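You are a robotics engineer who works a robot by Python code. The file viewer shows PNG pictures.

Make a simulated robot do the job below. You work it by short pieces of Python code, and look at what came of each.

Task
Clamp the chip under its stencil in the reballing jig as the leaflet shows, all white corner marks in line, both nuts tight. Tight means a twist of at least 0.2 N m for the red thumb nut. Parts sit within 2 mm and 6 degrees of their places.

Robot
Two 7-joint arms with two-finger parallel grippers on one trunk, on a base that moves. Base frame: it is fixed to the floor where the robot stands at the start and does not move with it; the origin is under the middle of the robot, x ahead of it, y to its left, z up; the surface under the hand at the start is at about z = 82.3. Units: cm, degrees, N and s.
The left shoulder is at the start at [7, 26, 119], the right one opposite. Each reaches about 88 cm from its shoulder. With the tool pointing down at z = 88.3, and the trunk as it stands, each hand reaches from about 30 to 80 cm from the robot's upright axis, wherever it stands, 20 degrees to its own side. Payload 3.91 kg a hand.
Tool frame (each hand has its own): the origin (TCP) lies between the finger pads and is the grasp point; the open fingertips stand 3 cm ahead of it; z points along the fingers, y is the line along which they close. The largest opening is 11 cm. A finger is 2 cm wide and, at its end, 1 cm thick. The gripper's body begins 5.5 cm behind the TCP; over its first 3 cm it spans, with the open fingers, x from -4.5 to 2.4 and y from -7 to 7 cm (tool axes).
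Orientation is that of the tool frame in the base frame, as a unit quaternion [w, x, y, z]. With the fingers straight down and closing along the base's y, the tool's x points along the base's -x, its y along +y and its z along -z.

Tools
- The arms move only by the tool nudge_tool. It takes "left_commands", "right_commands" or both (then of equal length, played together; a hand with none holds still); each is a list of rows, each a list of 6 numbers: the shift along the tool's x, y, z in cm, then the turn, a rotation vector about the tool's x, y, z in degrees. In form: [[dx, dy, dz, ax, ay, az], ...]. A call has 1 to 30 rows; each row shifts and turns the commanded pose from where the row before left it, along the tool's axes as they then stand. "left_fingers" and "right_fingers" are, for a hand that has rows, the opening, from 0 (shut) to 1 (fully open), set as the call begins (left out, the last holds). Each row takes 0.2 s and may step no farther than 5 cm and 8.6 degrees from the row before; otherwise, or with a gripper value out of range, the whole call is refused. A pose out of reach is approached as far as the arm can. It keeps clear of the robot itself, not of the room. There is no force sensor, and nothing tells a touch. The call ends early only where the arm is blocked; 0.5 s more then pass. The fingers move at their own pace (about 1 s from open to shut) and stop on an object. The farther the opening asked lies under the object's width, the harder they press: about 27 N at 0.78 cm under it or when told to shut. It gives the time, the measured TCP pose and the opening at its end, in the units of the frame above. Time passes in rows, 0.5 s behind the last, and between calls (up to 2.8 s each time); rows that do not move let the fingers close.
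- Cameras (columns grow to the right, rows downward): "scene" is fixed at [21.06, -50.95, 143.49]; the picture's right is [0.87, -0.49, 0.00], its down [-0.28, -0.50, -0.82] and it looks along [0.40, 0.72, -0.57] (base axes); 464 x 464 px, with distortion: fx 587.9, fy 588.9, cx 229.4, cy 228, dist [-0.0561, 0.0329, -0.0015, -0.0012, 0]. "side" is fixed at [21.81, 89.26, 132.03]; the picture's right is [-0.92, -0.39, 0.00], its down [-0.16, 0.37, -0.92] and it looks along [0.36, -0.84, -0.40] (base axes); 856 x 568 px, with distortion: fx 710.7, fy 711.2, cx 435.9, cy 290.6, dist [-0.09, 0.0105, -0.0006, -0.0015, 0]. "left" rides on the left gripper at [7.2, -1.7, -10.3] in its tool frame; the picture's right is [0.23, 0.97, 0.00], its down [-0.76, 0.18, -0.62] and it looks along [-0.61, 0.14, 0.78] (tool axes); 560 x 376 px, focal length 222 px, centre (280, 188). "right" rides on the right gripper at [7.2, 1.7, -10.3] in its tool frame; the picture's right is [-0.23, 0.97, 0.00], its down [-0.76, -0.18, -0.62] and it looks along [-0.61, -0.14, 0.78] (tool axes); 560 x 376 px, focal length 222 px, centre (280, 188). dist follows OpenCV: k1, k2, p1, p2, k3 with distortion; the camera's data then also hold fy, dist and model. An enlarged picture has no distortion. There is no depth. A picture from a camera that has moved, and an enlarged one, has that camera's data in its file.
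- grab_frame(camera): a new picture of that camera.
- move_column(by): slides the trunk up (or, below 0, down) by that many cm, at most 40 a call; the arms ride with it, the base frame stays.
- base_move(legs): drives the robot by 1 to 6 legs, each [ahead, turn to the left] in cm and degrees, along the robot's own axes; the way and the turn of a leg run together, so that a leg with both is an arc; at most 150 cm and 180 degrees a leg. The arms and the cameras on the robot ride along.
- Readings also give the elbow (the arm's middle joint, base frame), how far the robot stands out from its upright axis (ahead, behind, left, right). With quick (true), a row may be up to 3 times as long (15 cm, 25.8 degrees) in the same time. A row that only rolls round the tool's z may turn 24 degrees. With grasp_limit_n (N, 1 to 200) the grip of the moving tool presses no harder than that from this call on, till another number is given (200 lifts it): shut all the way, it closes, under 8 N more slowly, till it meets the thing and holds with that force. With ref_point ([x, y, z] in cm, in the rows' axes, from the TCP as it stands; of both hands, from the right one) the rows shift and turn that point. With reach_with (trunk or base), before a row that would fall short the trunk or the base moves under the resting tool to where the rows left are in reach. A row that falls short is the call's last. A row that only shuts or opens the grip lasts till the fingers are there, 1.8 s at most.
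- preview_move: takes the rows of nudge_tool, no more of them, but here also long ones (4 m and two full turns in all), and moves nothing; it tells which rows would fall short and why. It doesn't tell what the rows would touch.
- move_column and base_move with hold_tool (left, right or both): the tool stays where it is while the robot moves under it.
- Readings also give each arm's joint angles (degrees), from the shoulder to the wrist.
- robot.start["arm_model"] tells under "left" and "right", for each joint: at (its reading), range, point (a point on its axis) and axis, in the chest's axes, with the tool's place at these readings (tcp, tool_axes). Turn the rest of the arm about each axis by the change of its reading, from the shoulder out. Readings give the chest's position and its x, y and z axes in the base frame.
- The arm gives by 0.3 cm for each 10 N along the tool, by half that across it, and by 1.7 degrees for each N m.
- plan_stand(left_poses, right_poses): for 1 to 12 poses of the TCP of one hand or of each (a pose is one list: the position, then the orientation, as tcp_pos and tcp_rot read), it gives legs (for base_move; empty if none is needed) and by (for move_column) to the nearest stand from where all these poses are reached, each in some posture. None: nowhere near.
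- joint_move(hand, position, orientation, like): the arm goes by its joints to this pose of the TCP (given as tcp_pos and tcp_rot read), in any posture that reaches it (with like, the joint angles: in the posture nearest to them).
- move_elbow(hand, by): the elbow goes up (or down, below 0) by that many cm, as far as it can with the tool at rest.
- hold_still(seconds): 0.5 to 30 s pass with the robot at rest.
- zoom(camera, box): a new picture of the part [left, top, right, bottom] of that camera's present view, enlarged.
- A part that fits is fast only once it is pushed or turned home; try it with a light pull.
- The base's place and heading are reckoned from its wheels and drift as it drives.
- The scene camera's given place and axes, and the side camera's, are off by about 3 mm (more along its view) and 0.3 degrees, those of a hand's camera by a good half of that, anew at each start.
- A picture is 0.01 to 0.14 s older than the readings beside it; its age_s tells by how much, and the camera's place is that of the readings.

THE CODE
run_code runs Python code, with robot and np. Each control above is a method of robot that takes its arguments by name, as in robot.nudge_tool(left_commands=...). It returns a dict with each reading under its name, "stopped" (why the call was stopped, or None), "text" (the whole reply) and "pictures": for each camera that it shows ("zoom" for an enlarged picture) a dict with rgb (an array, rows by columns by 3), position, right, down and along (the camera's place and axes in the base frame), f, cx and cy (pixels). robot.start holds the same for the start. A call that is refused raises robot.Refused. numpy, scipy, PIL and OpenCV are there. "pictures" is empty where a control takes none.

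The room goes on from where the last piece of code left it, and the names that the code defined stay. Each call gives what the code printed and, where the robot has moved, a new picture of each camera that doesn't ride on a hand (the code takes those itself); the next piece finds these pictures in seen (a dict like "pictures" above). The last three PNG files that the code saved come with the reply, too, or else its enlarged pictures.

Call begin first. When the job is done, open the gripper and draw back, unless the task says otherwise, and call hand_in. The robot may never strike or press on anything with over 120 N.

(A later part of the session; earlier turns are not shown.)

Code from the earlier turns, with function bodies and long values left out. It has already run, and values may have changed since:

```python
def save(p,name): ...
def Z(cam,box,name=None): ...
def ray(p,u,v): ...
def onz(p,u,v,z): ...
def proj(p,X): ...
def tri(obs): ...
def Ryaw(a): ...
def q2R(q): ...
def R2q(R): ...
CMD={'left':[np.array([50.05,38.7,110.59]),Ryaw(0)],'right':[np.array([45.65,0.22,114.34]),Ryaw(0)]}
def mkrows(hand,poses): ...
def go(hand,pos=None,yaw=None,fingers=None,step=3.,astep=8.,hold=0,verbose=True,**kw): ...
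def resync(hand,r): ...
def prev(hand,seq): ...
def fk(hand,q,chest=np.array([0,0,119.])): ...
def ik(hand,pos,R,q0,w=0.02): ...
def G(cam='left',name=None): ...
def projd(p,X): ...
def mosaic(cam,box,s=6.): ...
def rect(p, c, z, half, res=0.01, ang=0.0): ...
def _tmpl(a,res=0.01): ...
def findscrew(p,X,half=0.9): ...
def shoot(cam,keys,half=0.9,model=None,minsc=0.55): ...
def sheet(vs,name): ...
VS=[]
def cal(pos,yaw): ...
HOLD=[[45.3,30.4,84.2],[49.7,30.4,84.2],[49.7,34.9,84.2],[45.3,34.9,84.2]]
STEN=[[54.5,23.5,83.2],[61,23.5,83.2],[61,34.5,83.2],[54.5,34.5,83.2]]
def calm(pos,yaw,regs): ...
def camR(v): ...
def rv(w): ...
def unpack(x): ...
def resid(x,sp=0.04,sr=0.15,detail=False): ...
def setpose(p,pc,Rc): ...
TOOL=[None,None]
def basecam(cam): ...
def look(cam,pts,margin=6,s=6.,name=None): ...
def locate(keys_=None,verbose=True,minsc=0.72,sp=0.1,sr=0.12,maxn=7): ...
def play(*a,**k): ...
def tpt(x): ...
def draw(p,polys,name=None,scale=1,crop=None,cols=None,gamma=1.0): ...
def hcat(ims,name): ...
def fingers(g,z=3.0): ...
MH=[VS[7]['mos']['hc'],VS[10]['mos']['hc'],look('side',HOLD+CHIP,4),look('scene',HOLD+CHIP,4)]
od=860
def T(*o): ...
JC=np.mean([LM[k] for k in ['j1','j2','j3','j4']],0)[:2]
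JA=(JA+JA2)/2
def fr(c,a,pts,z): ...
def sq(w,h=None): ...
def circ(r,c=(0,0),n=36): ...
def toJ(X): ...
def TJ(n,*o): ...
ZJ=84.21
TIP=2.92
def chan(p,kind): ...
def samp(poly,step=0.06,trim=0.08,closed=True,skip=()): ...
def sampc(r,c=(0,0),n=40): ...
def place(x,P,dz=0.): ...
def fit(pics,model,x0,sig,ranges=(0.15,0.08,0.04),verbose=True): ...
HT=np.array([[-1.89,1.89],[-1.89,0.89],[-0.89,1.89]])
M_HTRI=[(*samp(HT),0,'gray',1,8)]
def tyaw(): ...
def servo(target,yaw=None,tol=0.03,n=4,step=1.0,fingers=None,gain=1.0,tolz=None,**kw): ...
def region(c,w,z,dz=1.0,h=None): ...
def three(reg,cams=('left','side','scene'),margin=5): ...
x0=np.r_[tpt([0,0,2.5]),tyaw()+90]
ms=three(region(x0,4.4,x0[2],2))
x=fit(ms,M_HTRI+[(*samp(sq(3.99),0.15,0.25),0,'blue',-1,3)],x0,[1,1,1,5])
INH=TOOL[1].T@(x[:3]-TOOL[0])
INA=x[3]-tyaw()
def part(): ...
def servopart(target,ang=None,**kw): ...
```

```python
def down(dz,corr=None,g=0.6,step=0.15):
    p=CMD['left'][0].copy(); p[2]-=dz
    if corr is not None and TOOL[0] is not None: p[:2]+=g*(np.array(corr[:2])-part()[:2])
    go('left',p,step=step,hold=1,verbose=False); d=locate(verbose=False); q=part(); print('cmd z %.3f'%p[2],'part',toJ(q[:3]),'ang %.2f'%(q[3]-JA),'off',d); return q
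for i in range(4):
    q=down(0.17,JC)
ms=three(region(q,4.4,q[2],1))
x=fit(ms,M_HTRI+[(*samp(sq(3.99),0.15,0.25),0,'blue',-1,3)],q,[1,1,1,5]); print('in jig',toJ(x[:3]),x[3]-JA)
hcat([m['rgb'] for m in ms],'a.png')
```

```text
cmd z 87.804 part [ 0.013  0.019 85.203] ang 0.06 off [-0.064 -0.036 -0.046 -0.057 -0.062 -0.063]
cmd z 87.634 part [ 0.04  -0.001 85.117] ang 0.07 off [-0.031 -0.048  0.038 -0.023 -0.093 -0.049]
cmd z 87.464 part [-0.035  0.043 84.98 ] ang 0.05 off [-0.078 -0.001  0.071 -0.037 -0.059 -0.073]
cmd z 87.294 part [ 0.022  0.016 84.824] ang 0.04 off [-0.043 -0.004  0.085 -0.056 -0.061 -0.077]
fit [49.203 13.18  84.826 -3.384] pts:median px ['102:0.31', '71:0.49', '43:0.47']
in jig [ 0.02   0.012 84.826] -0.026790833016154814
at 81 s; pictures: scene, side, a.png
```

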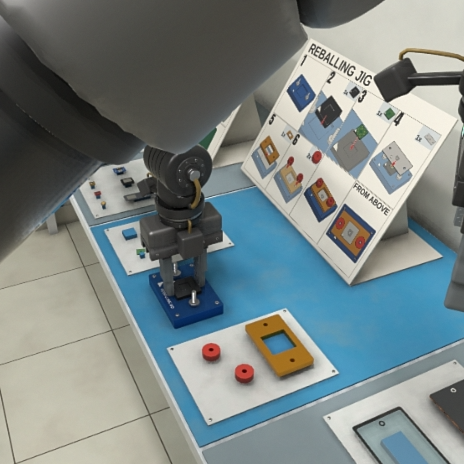

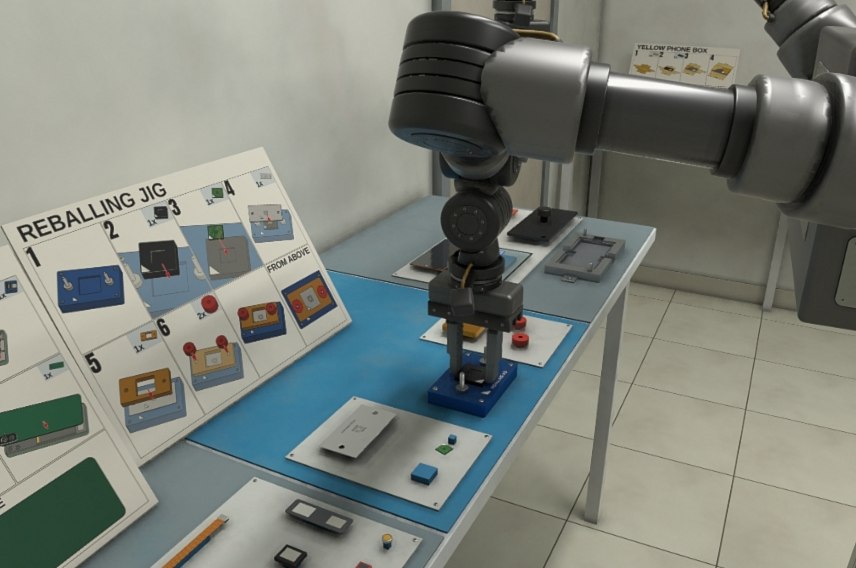

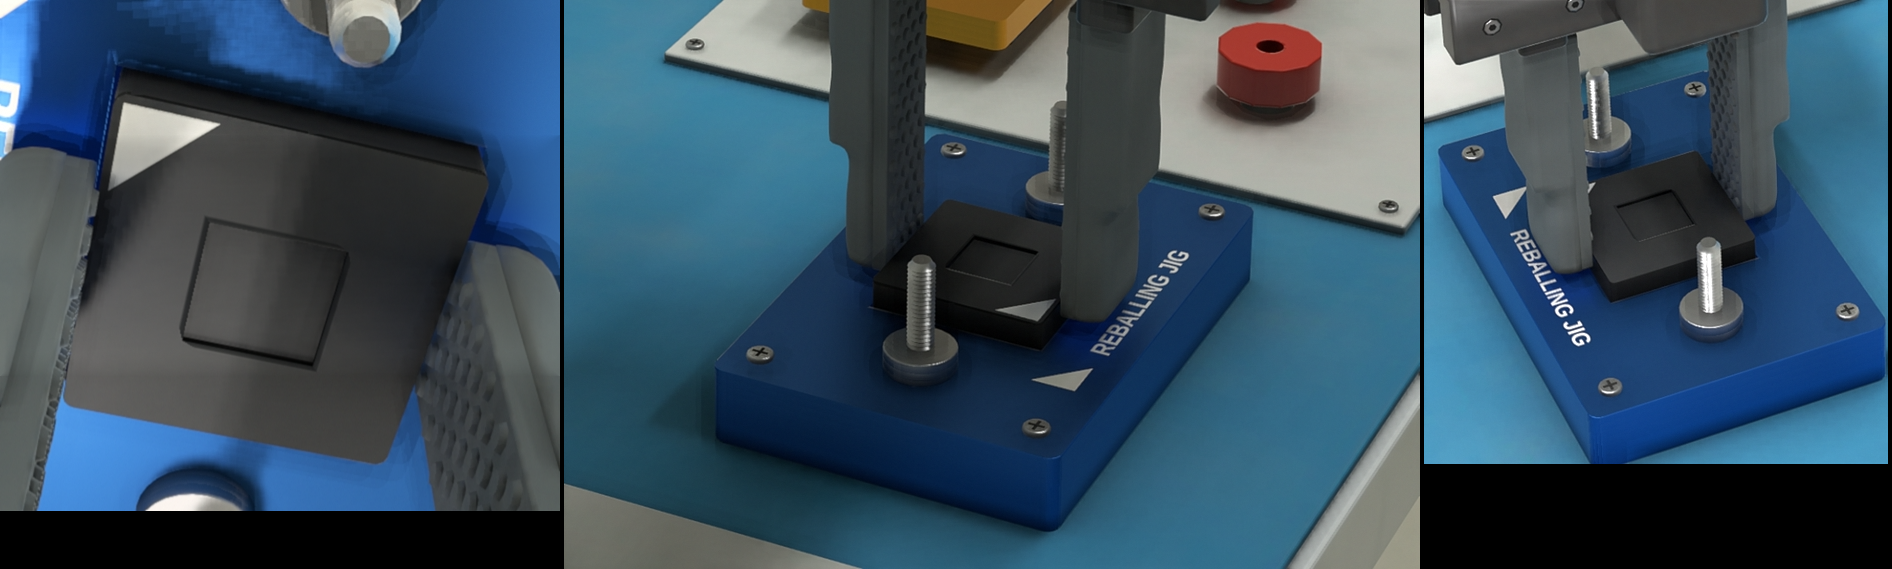

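```python
q=down(0.13,JC); q=down(0.1,JC)
go('left',fingers=0.5,hold=4)
go('left',[None,None,91.5],step=1,hold=2); locate()
ms=three(region(JC,4.4,84.71,0.6))
M_HSEAT=M_HTRI+[(*samp(sq(3.99),0.15,0.25),0,'blue',-1,3)]
x=fit(ms,M_HSEAT,[JC[0],JC[1],84.71,JA,0,0],[1,1,1,5,3,3]); print('in jig',toJ(x[:3]),x[3]-JA)
XH=x.copy()
hcat([draw(m,[place(x,sq(3.99)),place(x,HT),place(x,sq(1.6))],scale=1.0,gamma=0.6) for m in ms],'a.png')
```

```text
cmd z 87.164 part [ 0.022  0.026 84.735] ang 0.05 off [-0.027  0.013  0.126 -0.012 -0.037 -0.072]
cmd z 87.064 part [ 0.009 -0.015 84.73 ] ang 0.04 off [-0.029 -0.014  0.221  0.037 -0.056 -0.08 ]
left cmd [49.215 13.22  87.064] yaw -93.5 err [ 0.195 -0.02   0.116] rot [-0.162  0.005  0.013] gap 5.51 q [99.3, 16.1, -117.0, 103.9, -64.2, 3.0, 82.9] t 83.9
left cmd [49.215 13.22  91.5  ] yaw -93.5 err [-0.105 -0.02  -0.1  ] rot [-0.083 -0.079  0.013] gap 5.51 q [103.7, 17.1, -114.1, 106.4, -67.1, 7.0, 84.4] t 85.4
located [49.176 13.158 91.43 ] off [-0.039 -0.062 -0.07   0.019 -0.043 -0.081] by ['j1', 'j4', 'j3', 'l3'] rms 0.07
fit [49.189 13.143 84.716 -3.333  0.066 -0.186] pts:median px ['114:0.15', '93:0.10', '93:0.13']
in jig [ 0.008 -0.026 84.716] 0.023439111222066433
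at 85 s; pictures: scene, side, a.png
```

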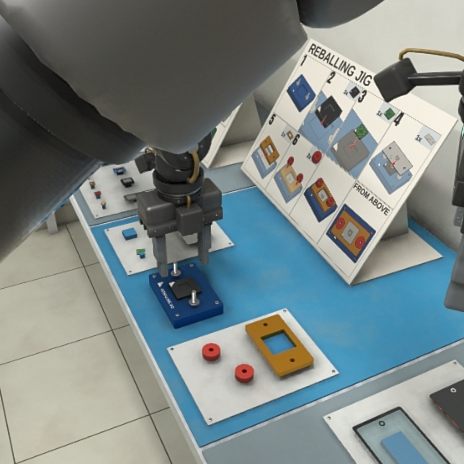

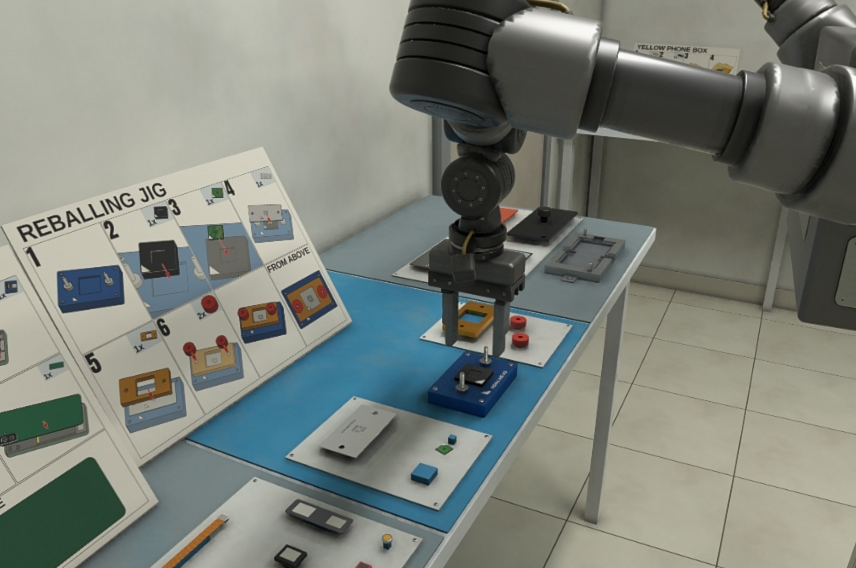

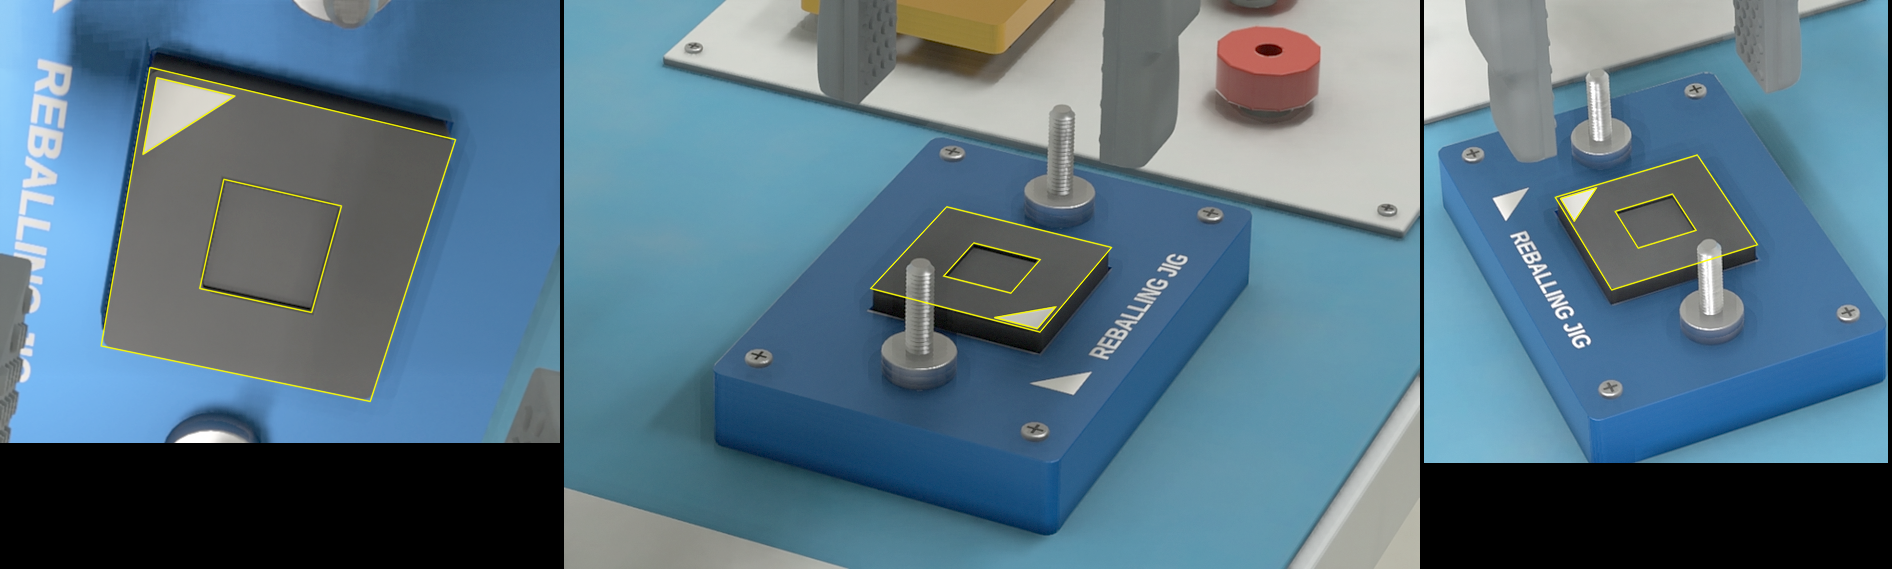

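```python
CW=1.475
M_CHIP=[(*samp(sq(CW),0.04,0.1,skip=(2,3)),0,'green',1,2.5),(*samp([[0.74,CW/2],[-0.25,CW/2]],0.04,0.08,closed=False),0,'green',1,2.5),(*samp([[-CW/2,0.25],[-CW/2,-0.74]],0.04,0.08,closed=False),0,'green',1,2.5)]
XC=np.array([47.47,27.35,82.83,160.3])
go('left',[47.47,27.35,91.5],-109.7,fingers=0.25,step=2.5)
go('left',[47.47,27.35,87.5],step=1,hold=2); locate()
CREG=region(XC,3.0,82.8,0.1)
ms=three(CREG)
x=fit([MH[2],MH[1],MH[3]],M_CHIP,XC,[1,1,1,5],ranges=(0.08,0.05,0.03))
x1=fit(ms,M_CHIP,x,[1,1,1,5],ranges=(0.08,0.05,0.03))
hcat([draw(m,[place(x,sq(CW)),place(x,sq(CW),-0.13)],scale=3,crop=place(x,sq(2)),gamma=0.8) for m in ms+[MH[2]]],'a.png')
```

```text
left cmd [47.47 27.35 91.5 ] yaw -109.7 err [-0.01 -0.34  0.02] rot [-0.038  0.253  0.003] gap 2.76 q [108.5, 36.9, -121.6, 115.4, -65.5, 5.2, 55.7] t 87.3
left cmd [47.47 27.35 87.5 ] yaw -109.7 err [-0.05  0.05 -0.29] rot [-0.038  0.253  0.003] gap 2.76 q [103.0, 36.5, -122.5, 112.7, -63.2, 0.8, 53.7] t 88.5
located [47.377 27.389 87.363] off [-0.093  0.039 -0.137  0.02   0.053  0.003] by ['l3'] rms 0.02
fit [ 47.47   27.344  82.84  160.65 ] pts:median px ['102:0.24', '102:0.14', '91:0.14']
Traceback (most recent call last):
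  File "code33", line 10, in <module>
    x1=fit(ms,M_CHIP,x,[1,1,1,5],ranges=(0.08,0.05,0.03))
  File "code25", line 43, in fit
    s=least_squares(lambda x:np.r_[f(x)/0.7/2,(x-x0)/sig],x,loss='cauchy',f_scale=0.7); x=s.x
  File "code25", line 43, in <lambda>
    s=least_squares(lambda x:np.r_[f(x)/0.7/2,(x-x0)/sig],x,loss='cauchy',f_scale=0.7); x=s.x
                                   ~^^^
  File "code25", line 42, in f
    def f(x): return np.concatenate([((proj(p,place(x,P,dz))-q)*n).sum(1) for p,P,dz,q,n,ip in meas])
                     ~~~~~~~~~~~~~~^^^^^^^^^^^^^^^^^^^^^^^^^^^^^^^^^^^^^^^^^^^^^^^^^^^^^^^^^^^^^^^^^^
ValueError: need at least one array to concatenate
at 89 s; pictures: scene, side, 431_zoom.png, 432_zoom.png, 433_zoom.png
```

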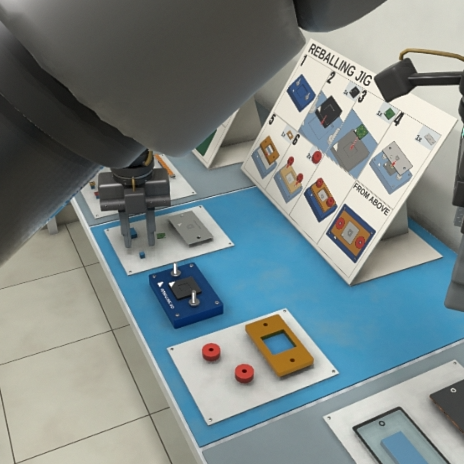

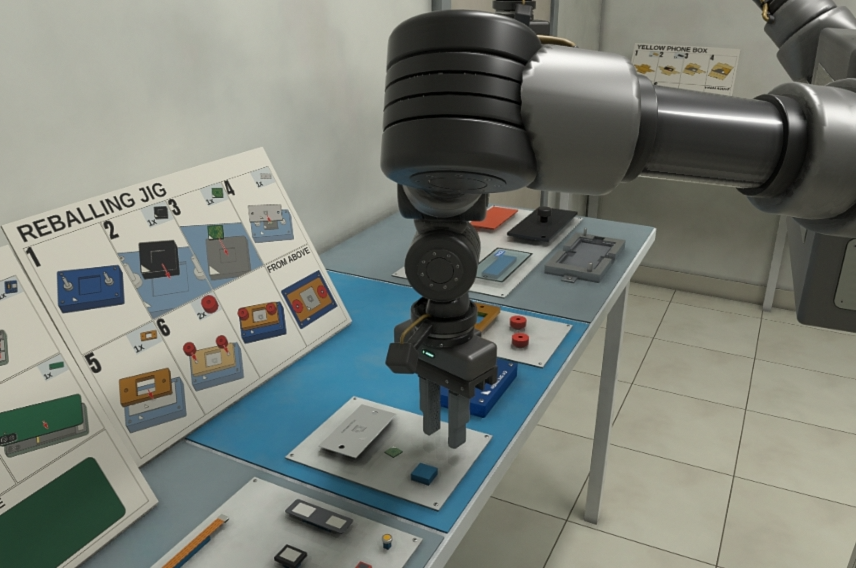

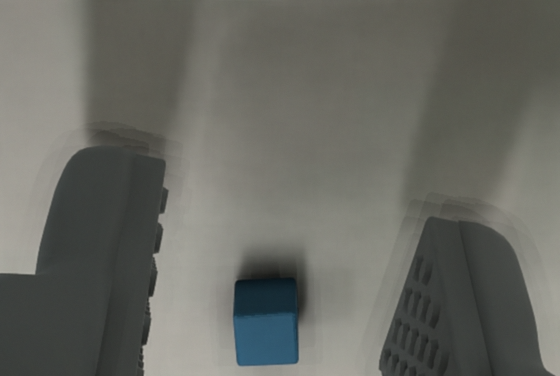

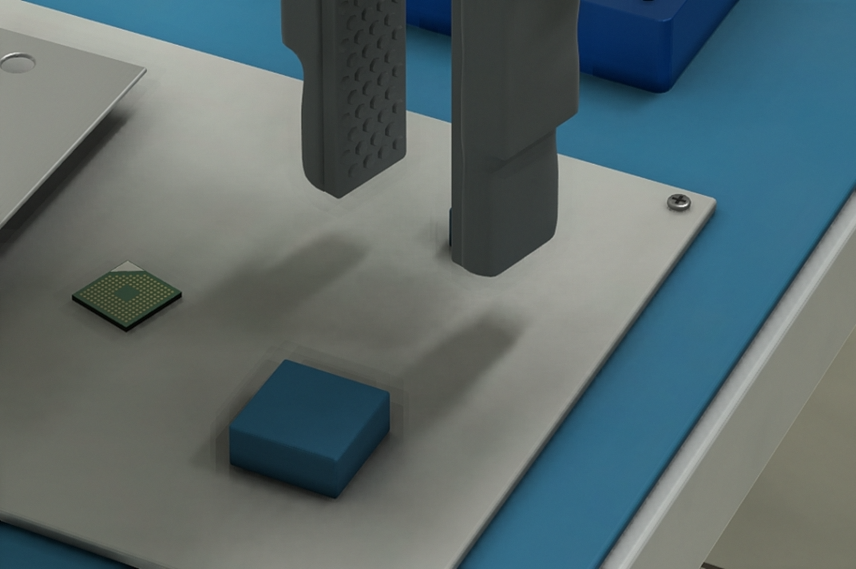

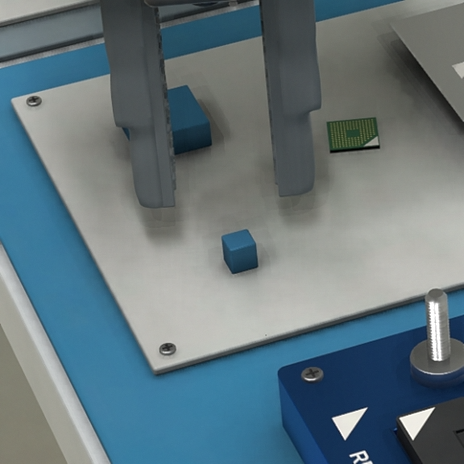

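```python
X,e=tri([(ms[1],126,293),(ms[2],353,133)]); print(X,e)
go('left',[None,None,90.5],step=1.5)
go('left',[X[0],X[1],90.5],step=2,hold=2); locate()
XC=np.r_[X[:2],82.84,160.6]
ms=three(region(XC,4.5,82.8,0.1))
x=fit(ms[1:],M_CHIP,XC,[1,1,1,10],ranges=(0.12,0.08,0.05,0.03))
x1=fit(ms,M_CHIP,x,[1,1,1,5],ranges=(0.08,0.05,0.03))
hcat([draw(m,[place(x1,sq(CW))],scale=1,gamma=0.8) for m in ms],'a.png')
```

```text
[52.524 30.108 82.813] [0.061379548677907916, 0.06137954867791813]
left cmd [47.47 27.35 90.5 ] yaw -109.7 err [-0.02  0.09 -0.09] rot [-0.038  0.253  0.003] gap 2.76 q [107.8, 36.7, -122.7, 114.9, -64.4, 4.3, 55.3] t 89.4
left cmd [52.524 30.108 90.5  ] yaw -109.7 err [ 0.116  0.062 -0.04 ] rot [-0.038  0.253  0.003] gap 2.76 q [107.0, 36.4, -123.6, 101.7, -64.6, 9.1, 43.5] t 90.7
located [52.506 30.22  90.404] off [-0.018  0.112 -0.096 -0.078  0.125 -0.05 ] by ['l1', 'l4', 'l2', 'l3'] rms 0.23
fit [ 52.698  30.014  82.857 120.852] pts:median px ['6:0.15', '5:0.20']
fit [ 52.651  30.083  82.769 118.651] pts:median px ['1:0.87', '14:0.34', '2:0.82']
at 91 s; pictures: scene, side, a.png
```

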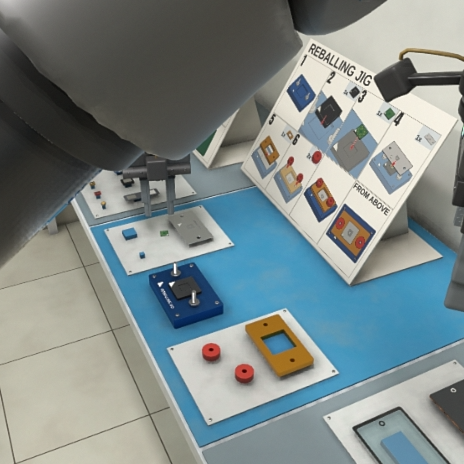

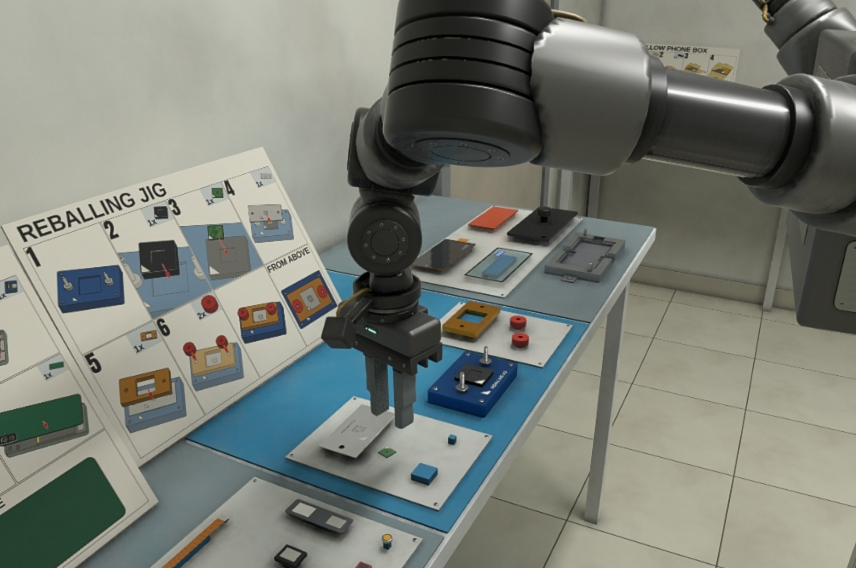

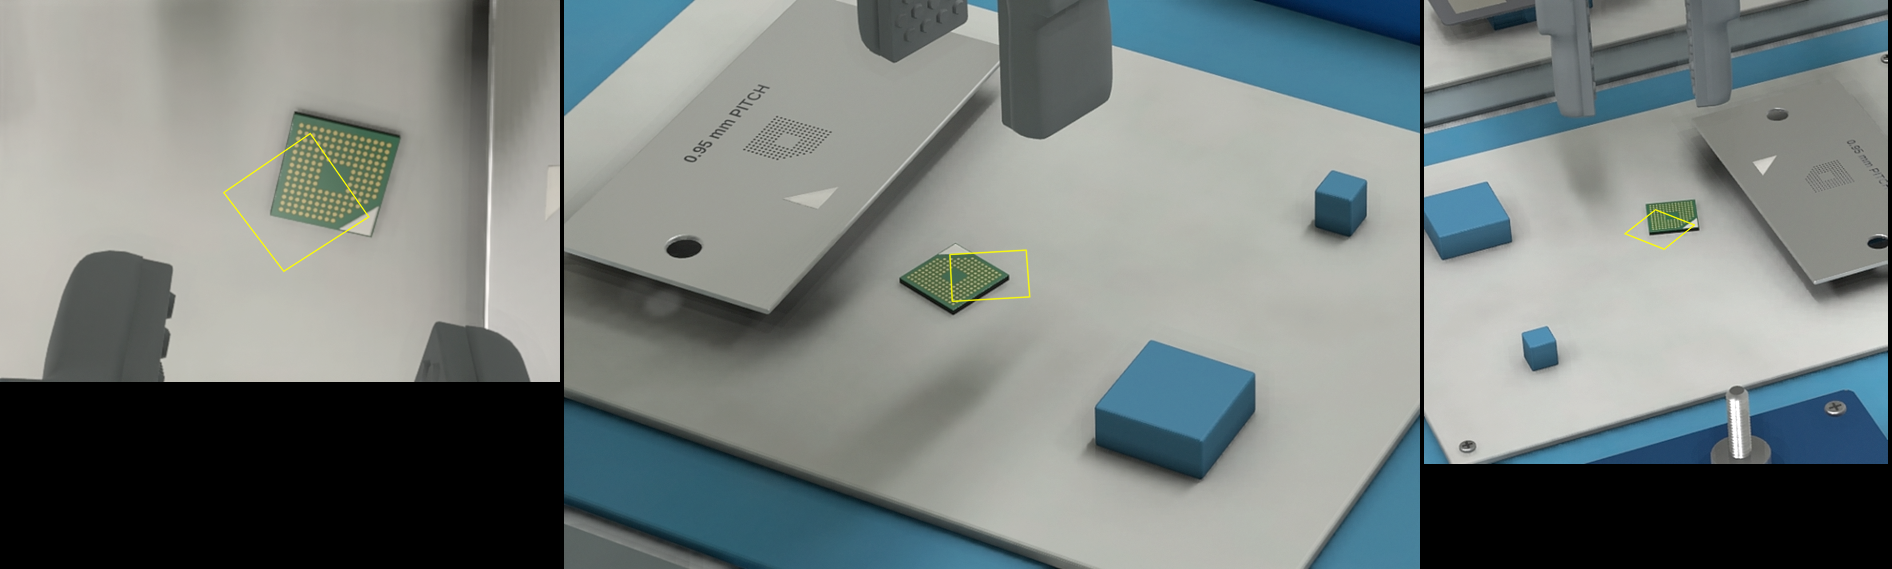

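```python
X,e=tri([(ms[0],335,177),(ms[1],955-564,277),(ms[2],1672-1424,216)]); print(X,e)
XC=np.r_[X[:2],82.84,160.6]
x1=fit(ms,M_CHIP,XC,[1,1,1,5],ranges=(0.1,0.08,0.05,0.03))
last=robot.hold_still(seconds=3); locate()
ms=three(region(XC,4.5,82.8,0.1))
x2=fit(ms,M_CHIP,x1,[1,1,1,5],ranges=(0.1,0.08,0.05,0.03)); XC=x2
hcat([draw(m,[place(x2,sq(CW))],scale=1,gamma=0.8) for m in ms],'a.png')
MST=[VS[8]['mos']['st'],VS[9]['mos']['st'],look('side',STEN,4),look('scene',STEN,4)]
hcat([m['rgb'] for m in MST[:2]],'b.png'); hcat([m['rgb'] for m in MST[2:]],'c.png'); print([m['rgb'].shape for m in MST])
```

```text
[53.219 30.441 82.813] [0.012851302830414413, 0.020494562850267597, 0.010518006254087997]
fit [ 53.215  30.46   82.839 160.743] pts:median px ['102:0.40', '102:0.31', '102:0.22']
located [52.501 30.2   90.411] off [-0.023  0.092 -0.089 -0.07   0.089 -0.049] by ['l1', 'l4', 'l2', 'l3'] rms 0.22
fit [ 53.217  30.458  82.842 160.753] pts:median px ['102:0.51', '102:0.22', '102:0.18']
[(918, 718, 3), (994, 675, 3), (569, 856, 3), (464, 464, 3)]
at 94 s; pictures: scene, side, a.png, b.png, c.png
```

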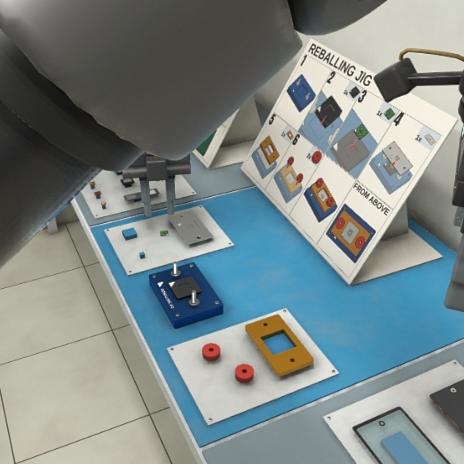

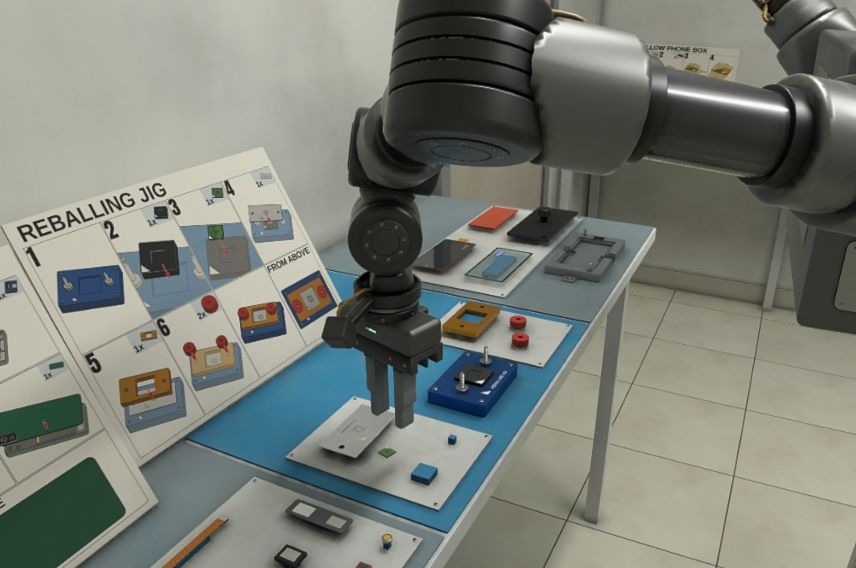

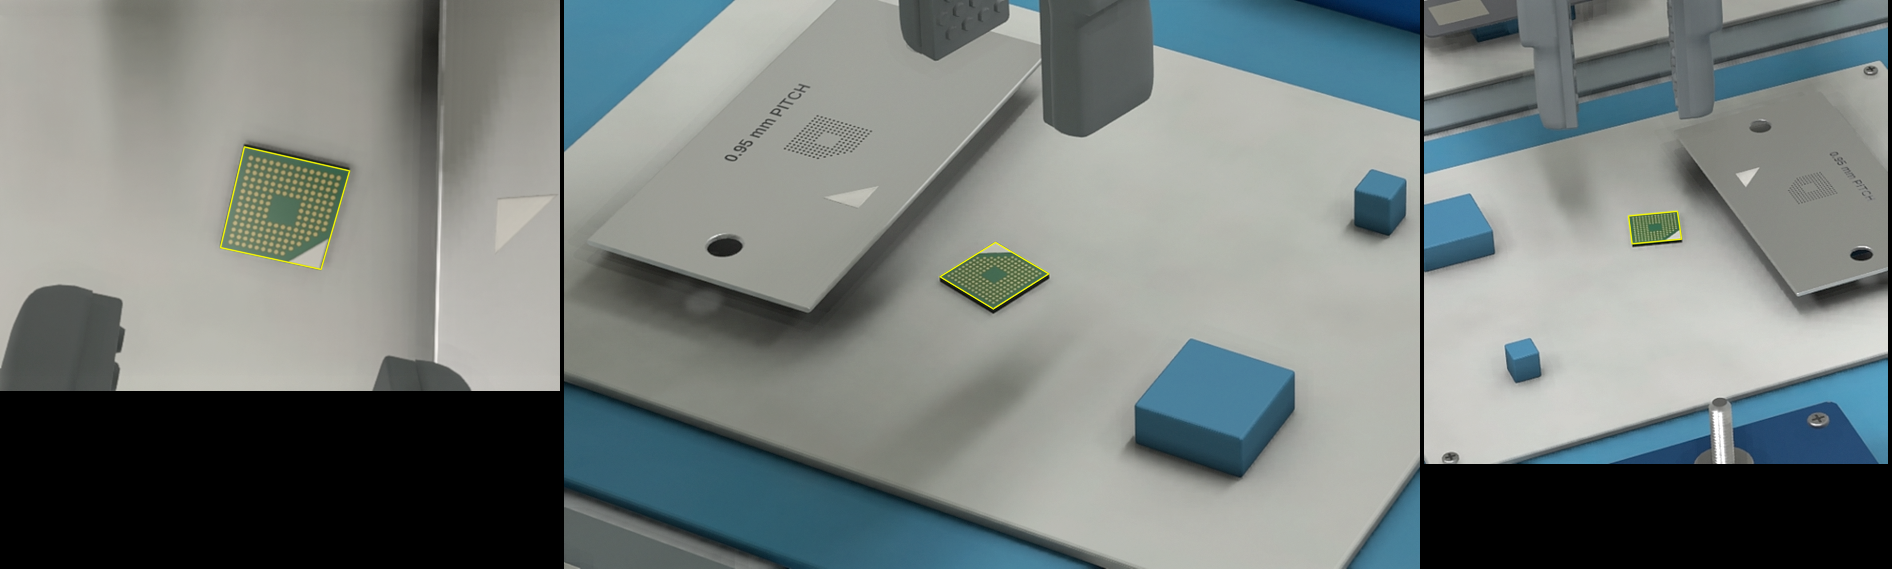

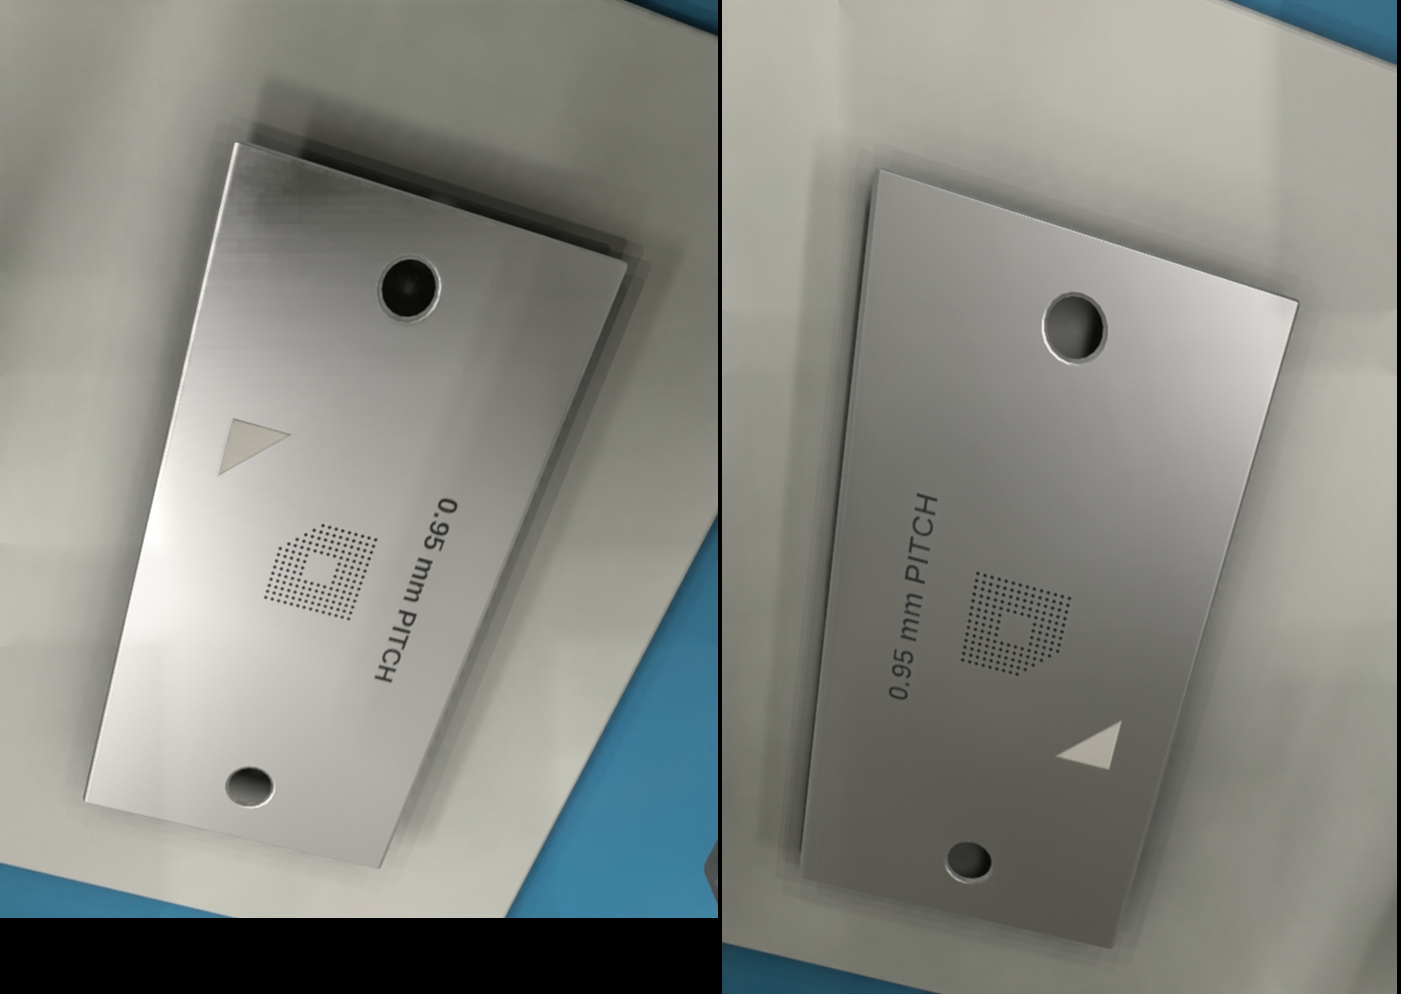

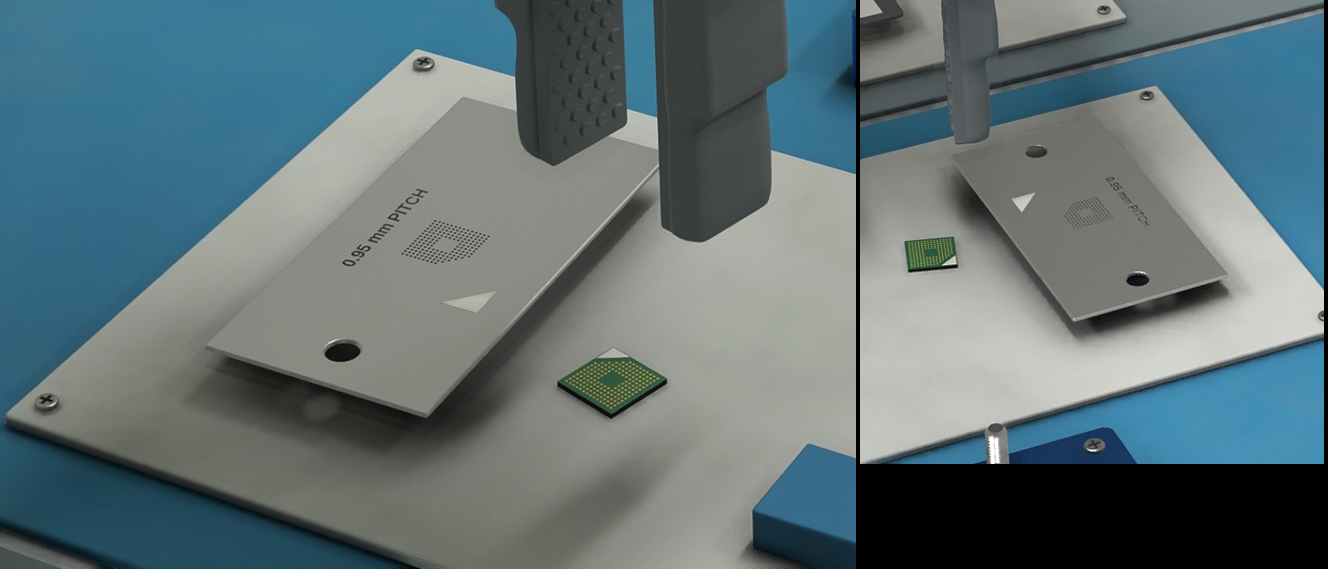

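```python
a,b,c,d=MST; ob=722
sc=[T((a,236,143),(b,1112-ob,947),(c,428,413)),T((a,628,264),(b,801-ob,876),(c,205,347)),T((a,381,868),(b,879-ob,169),(c,464,98)),T((a,84,801),(b,1299-ob,300),(d,1074-od,318))]
sh=[T((a,409,289),(b,968-ob,862),(c,342,349),(d,1036-od,151)),T((a,250,786),(b,1075-ob,328),(d,1137-od,278))]
st=[T((a,234,419),(b,1109-ob,769),(c,474,312),(d,1012-od,200)),T((a,291,435),(b,1055-ob,756),(c,442,303),(d,1035-od,193)),T((a,219,476),(b,1121-ob,720),(c,496,291),(d,1022-od,212))]
cS=(sh[0]+sh[1])/2; aS=np.degrees(np.arctan2(*(sh[0]-sh[1])[[1,0]]))-90; print(cS,aS,np.linalg.norm(sh[0]-sh[1]))
for X in sc+st: print(rv([0,0,-aS])@(X-cS))
print('chip in stencil frame',rv([0,0,-aS])@(XC[:3]-cS))
```

```text
[55.379 33.732 83.687] [0.022 0.007 0.016]
[60.312 33.573 83.648] [0.024 0.024 0.006]
[59.929 24.044 83.679] [0.051 0.041 0.01 ]
[55.024 24.227 83.728] [0.024 0.031 0.028]
[57.809 32.689 83.723] [0.016 0.018 0.01  0.007]
[57.51  25.121 83.729] [0.022 0.031 0.02 ]
[56.045 30.646 83.715] [0.01  0.03  0.028 0.014]
[56.809 30.622 83.715] [0.016 0.002 0.017 0.006]
[56.011 29.865 83.724] [0.009 0.021 0.004 0.015]
[57.66  28.905 83.726] -2.2616470717458554 7.573911455382988
[-2.47   4.734 -0.039]
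[ 2.465  4.769 -0.078]
[ 2.46  -4.767 -0.047]
[-2.449 -4.778  0.002]
[-1.682  1.677 -0.011]
[-0.918  1.682 -0.011]
[-1.685  0.895 -0.002]
chip in stencil frame [-4.501  1.377 -0.884]
at 94 s; pictures: none, as the robot has not moved
```

```python
XS=np.r_[cS,aS]
yg=XC[3]-180
tx=Ryaw(yg)[:,0]; print(yg,tx)
GP=XC[:3]+0.1*tx
go('left',[GP[0],GP[1],90.5],yg,fingers=0.22,hold=1)
go('left',[GP[0],GP[1],87.3],step=1,hold=2); locate()
ms=three(region(XC,4.5,82.8,0.1))
x=fit(ms[1:],M_CHIP,XC,[1,1,1,5],ranges=(0.1,0.08,0.05,0.03))
x1=fit(ms[:1],M_CHIP,XC,[1,1,0.001,5],ranges=(0.1,0.08,0.05,0.03))
hcat([draw(m,[place(XC,sq(CW))]+fingers(2.42,TIP),scale=1,gamma=0.8) for m in ms],'a.png')
```

```text
-19.246927007572452 [-0.944  0.33   0.   ]
left cmd [53.123 30.491 90.5  ] yaw -19.2 err [0.077 0.059 0.03 ] rot [-0.094  0.132  0.021] gap 2.39 q [101.7, 38.1, -114.6, 99.1, -71.5, 6.5, 130.9] t 96.5
left cmd [53.123 30.491 87.3  ] yaw -19.2 err [-0.003 -0.041 -0.04 ] rot [-0.113  0.019 -0.092] gap 2.39 q [97.8, 37.8, -115.1, 97.4, -69.1, 3.7, 129.6] t 97.7
located [53.074 30.47  87.231] off [-0.049 -0.021 -0.069  0.024  0.085  0.065] by ['j1', 'j4'] rms 0.06
fit [ 53.221  30.445  82.819 161.001] pts:median px ['78:0.27', '41:0.11']
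fit [ 53.194  30.446  82.843 160.945] pts:median px ['102:0.48']
at 98 s; pictures: scene, side, a.png
```

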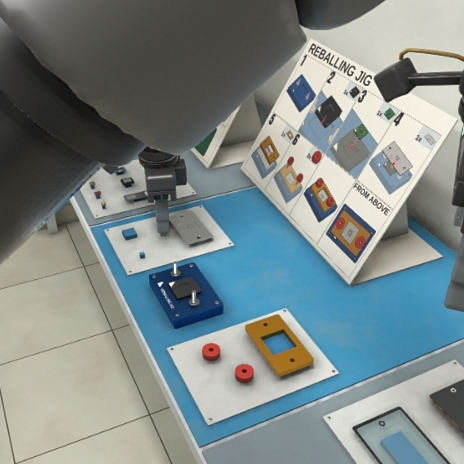

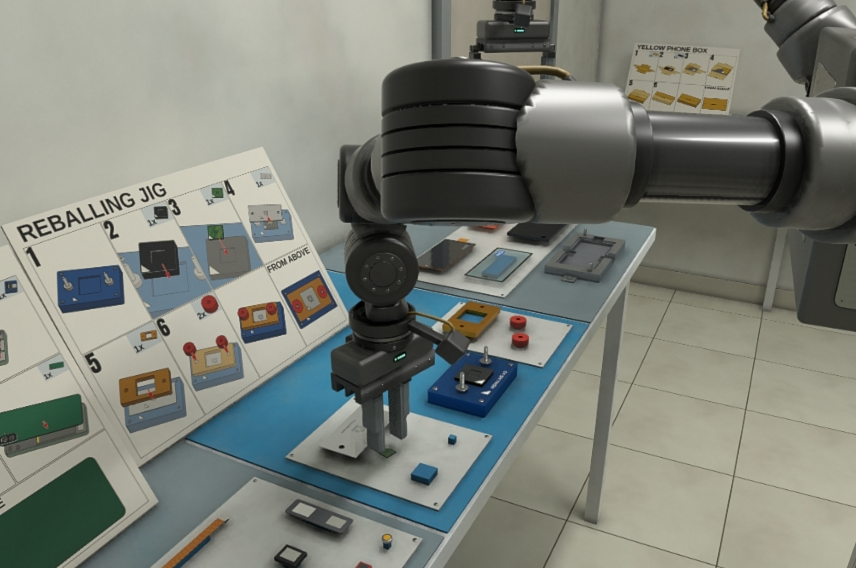

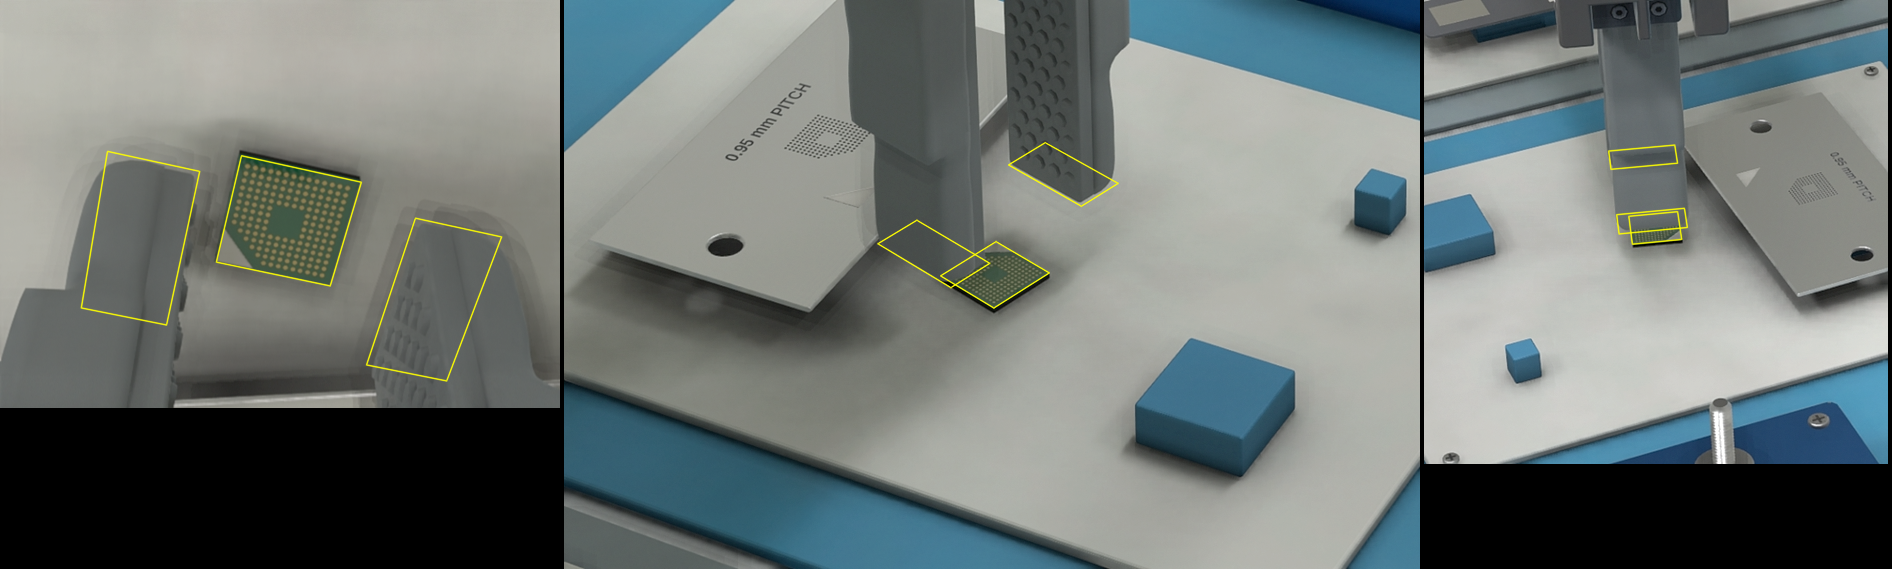

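```python
def chiprel():
    m=look('left',region(XC,2.2,82.8,0.1),3); x=fit([m],M_CHIP,XC,[1,1,0.001,5],ranges=(0.12,0.08,0.05,0.03),verbose=False)
    r=TOOL[1].T@(x[:3]-TOOL[0]); print('   chip in tool',r,'angle',x[3]-180-tyaw()); return x,m
x,m=chiprel()
for z in [86.2,85.9,85.75,85.65,85.55]:
    e=(x[:2]+0.1*tx[:2])-TOOL[0][:2]
    p=CMD['left'][0].copy(); p[:2]+=0.7*e; p[2]=z
    go('left',p,step=0.3,hold=1,verbose=False); locate(); x,m=chiprel()
save(m,'a.png')
```

```text
chip in tool [-0.128  0.017  4.389] angle 0.12029467599574062
located [53.075 30.47  86.13 ] off [-0.066 -0.027 -0.07   0.027  0.137  0.095] by ['j1', 'j4'] rms 0.08
   chip in tool [-0.051 -0.006  3.152] angle 0.04342114318172463
located [53.023 30.511 85.907] off [-0.079  0.006  0.007  0.004  0.119  0.079] by ['j1', 'j4'] rms 0.06
   chip in tool [-0.186 -0.008  3.064] angle 0.1270973746827586
located [53.139 30.468 85.784] off [-0.013 -0.013  0.034 -0.005  0.121  0.104] by ['j1', 'j4'] rms 0.06
   chip in tool [-0.059 -0.006  2.942] angle 0.10717174569148824
located [53.02  30.425 85.663] off [-0.099 -0.061  0.013 -0.     0.112  0.064] by ['j1', 'j4'] rms 0.06
   chip in tool [-0.157  0.075  2.82 ] angle 0.20763700649131422
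located [53.096 30.436 85.598] off [-0.075 -0.086  0.048 -0.017  0.003 -0.021] by ['j4'] rms 0.01
   chip in tool [-0.121  0.018  2.756] angle 0.14085770958090293
at 101 s; pictures: scene, side, a.png
```

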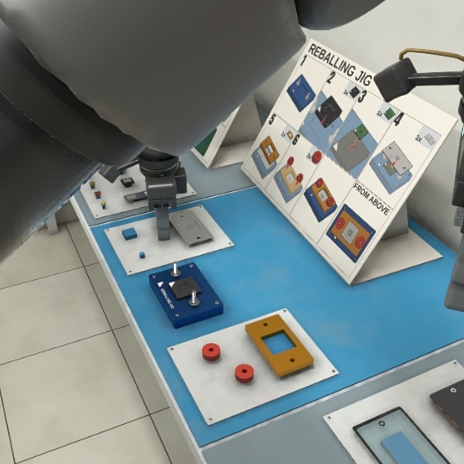

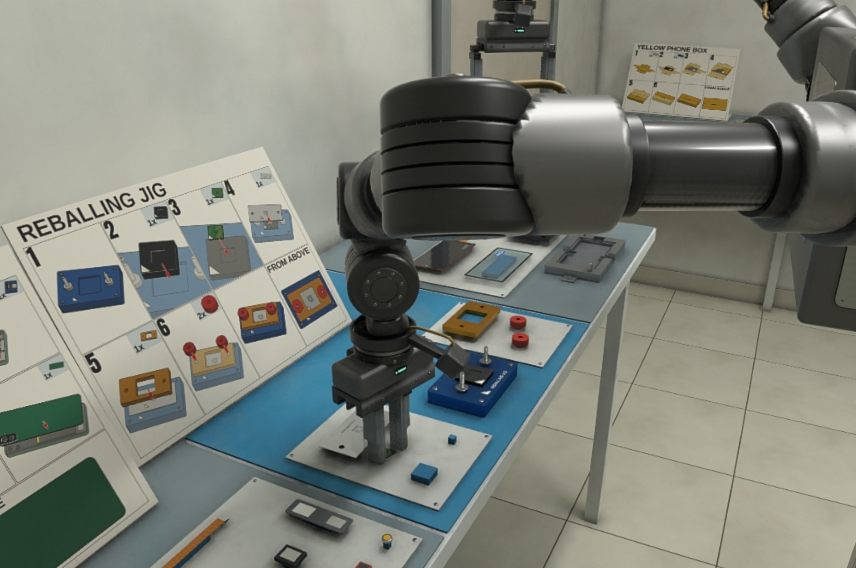

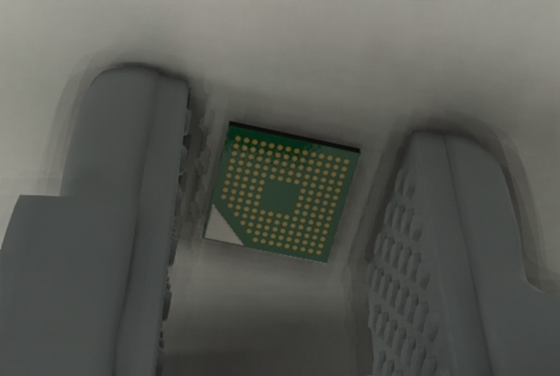

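```python
p=CMD['left'][0].copy(); p[2]=85.48
go('left',p,step=0.3,hold=1); locate(minsc=0.65); x,m=chiprel()
ms=three(region(XC,3.5,82.8,0.1))
hcat([draw(m,fingers(2.42,TIP),scale=1,gamma=0.8) for m in ms],'a.png')
```

```text
left cmd [53.171 30.522 85.48 ] yaw -19.2 err [-0.091 -0.032  0.1  ] rot [-0.094  0.132  0.021] gap 2.38 q [95.8, 37.5, -115.3, 96.3, -67.9, 2.4, 129.0] t 101.5
located [53.107 30.408 85.563] off [-0.063 -0.115  0.083 -0.027  0.003 -0.018] by ['j4'] rms 0.01
   chip in tool [-0.103  0.018  2.721] angle 0.07908997151822561
at 102 s; pictures: scene, side, a.png
```

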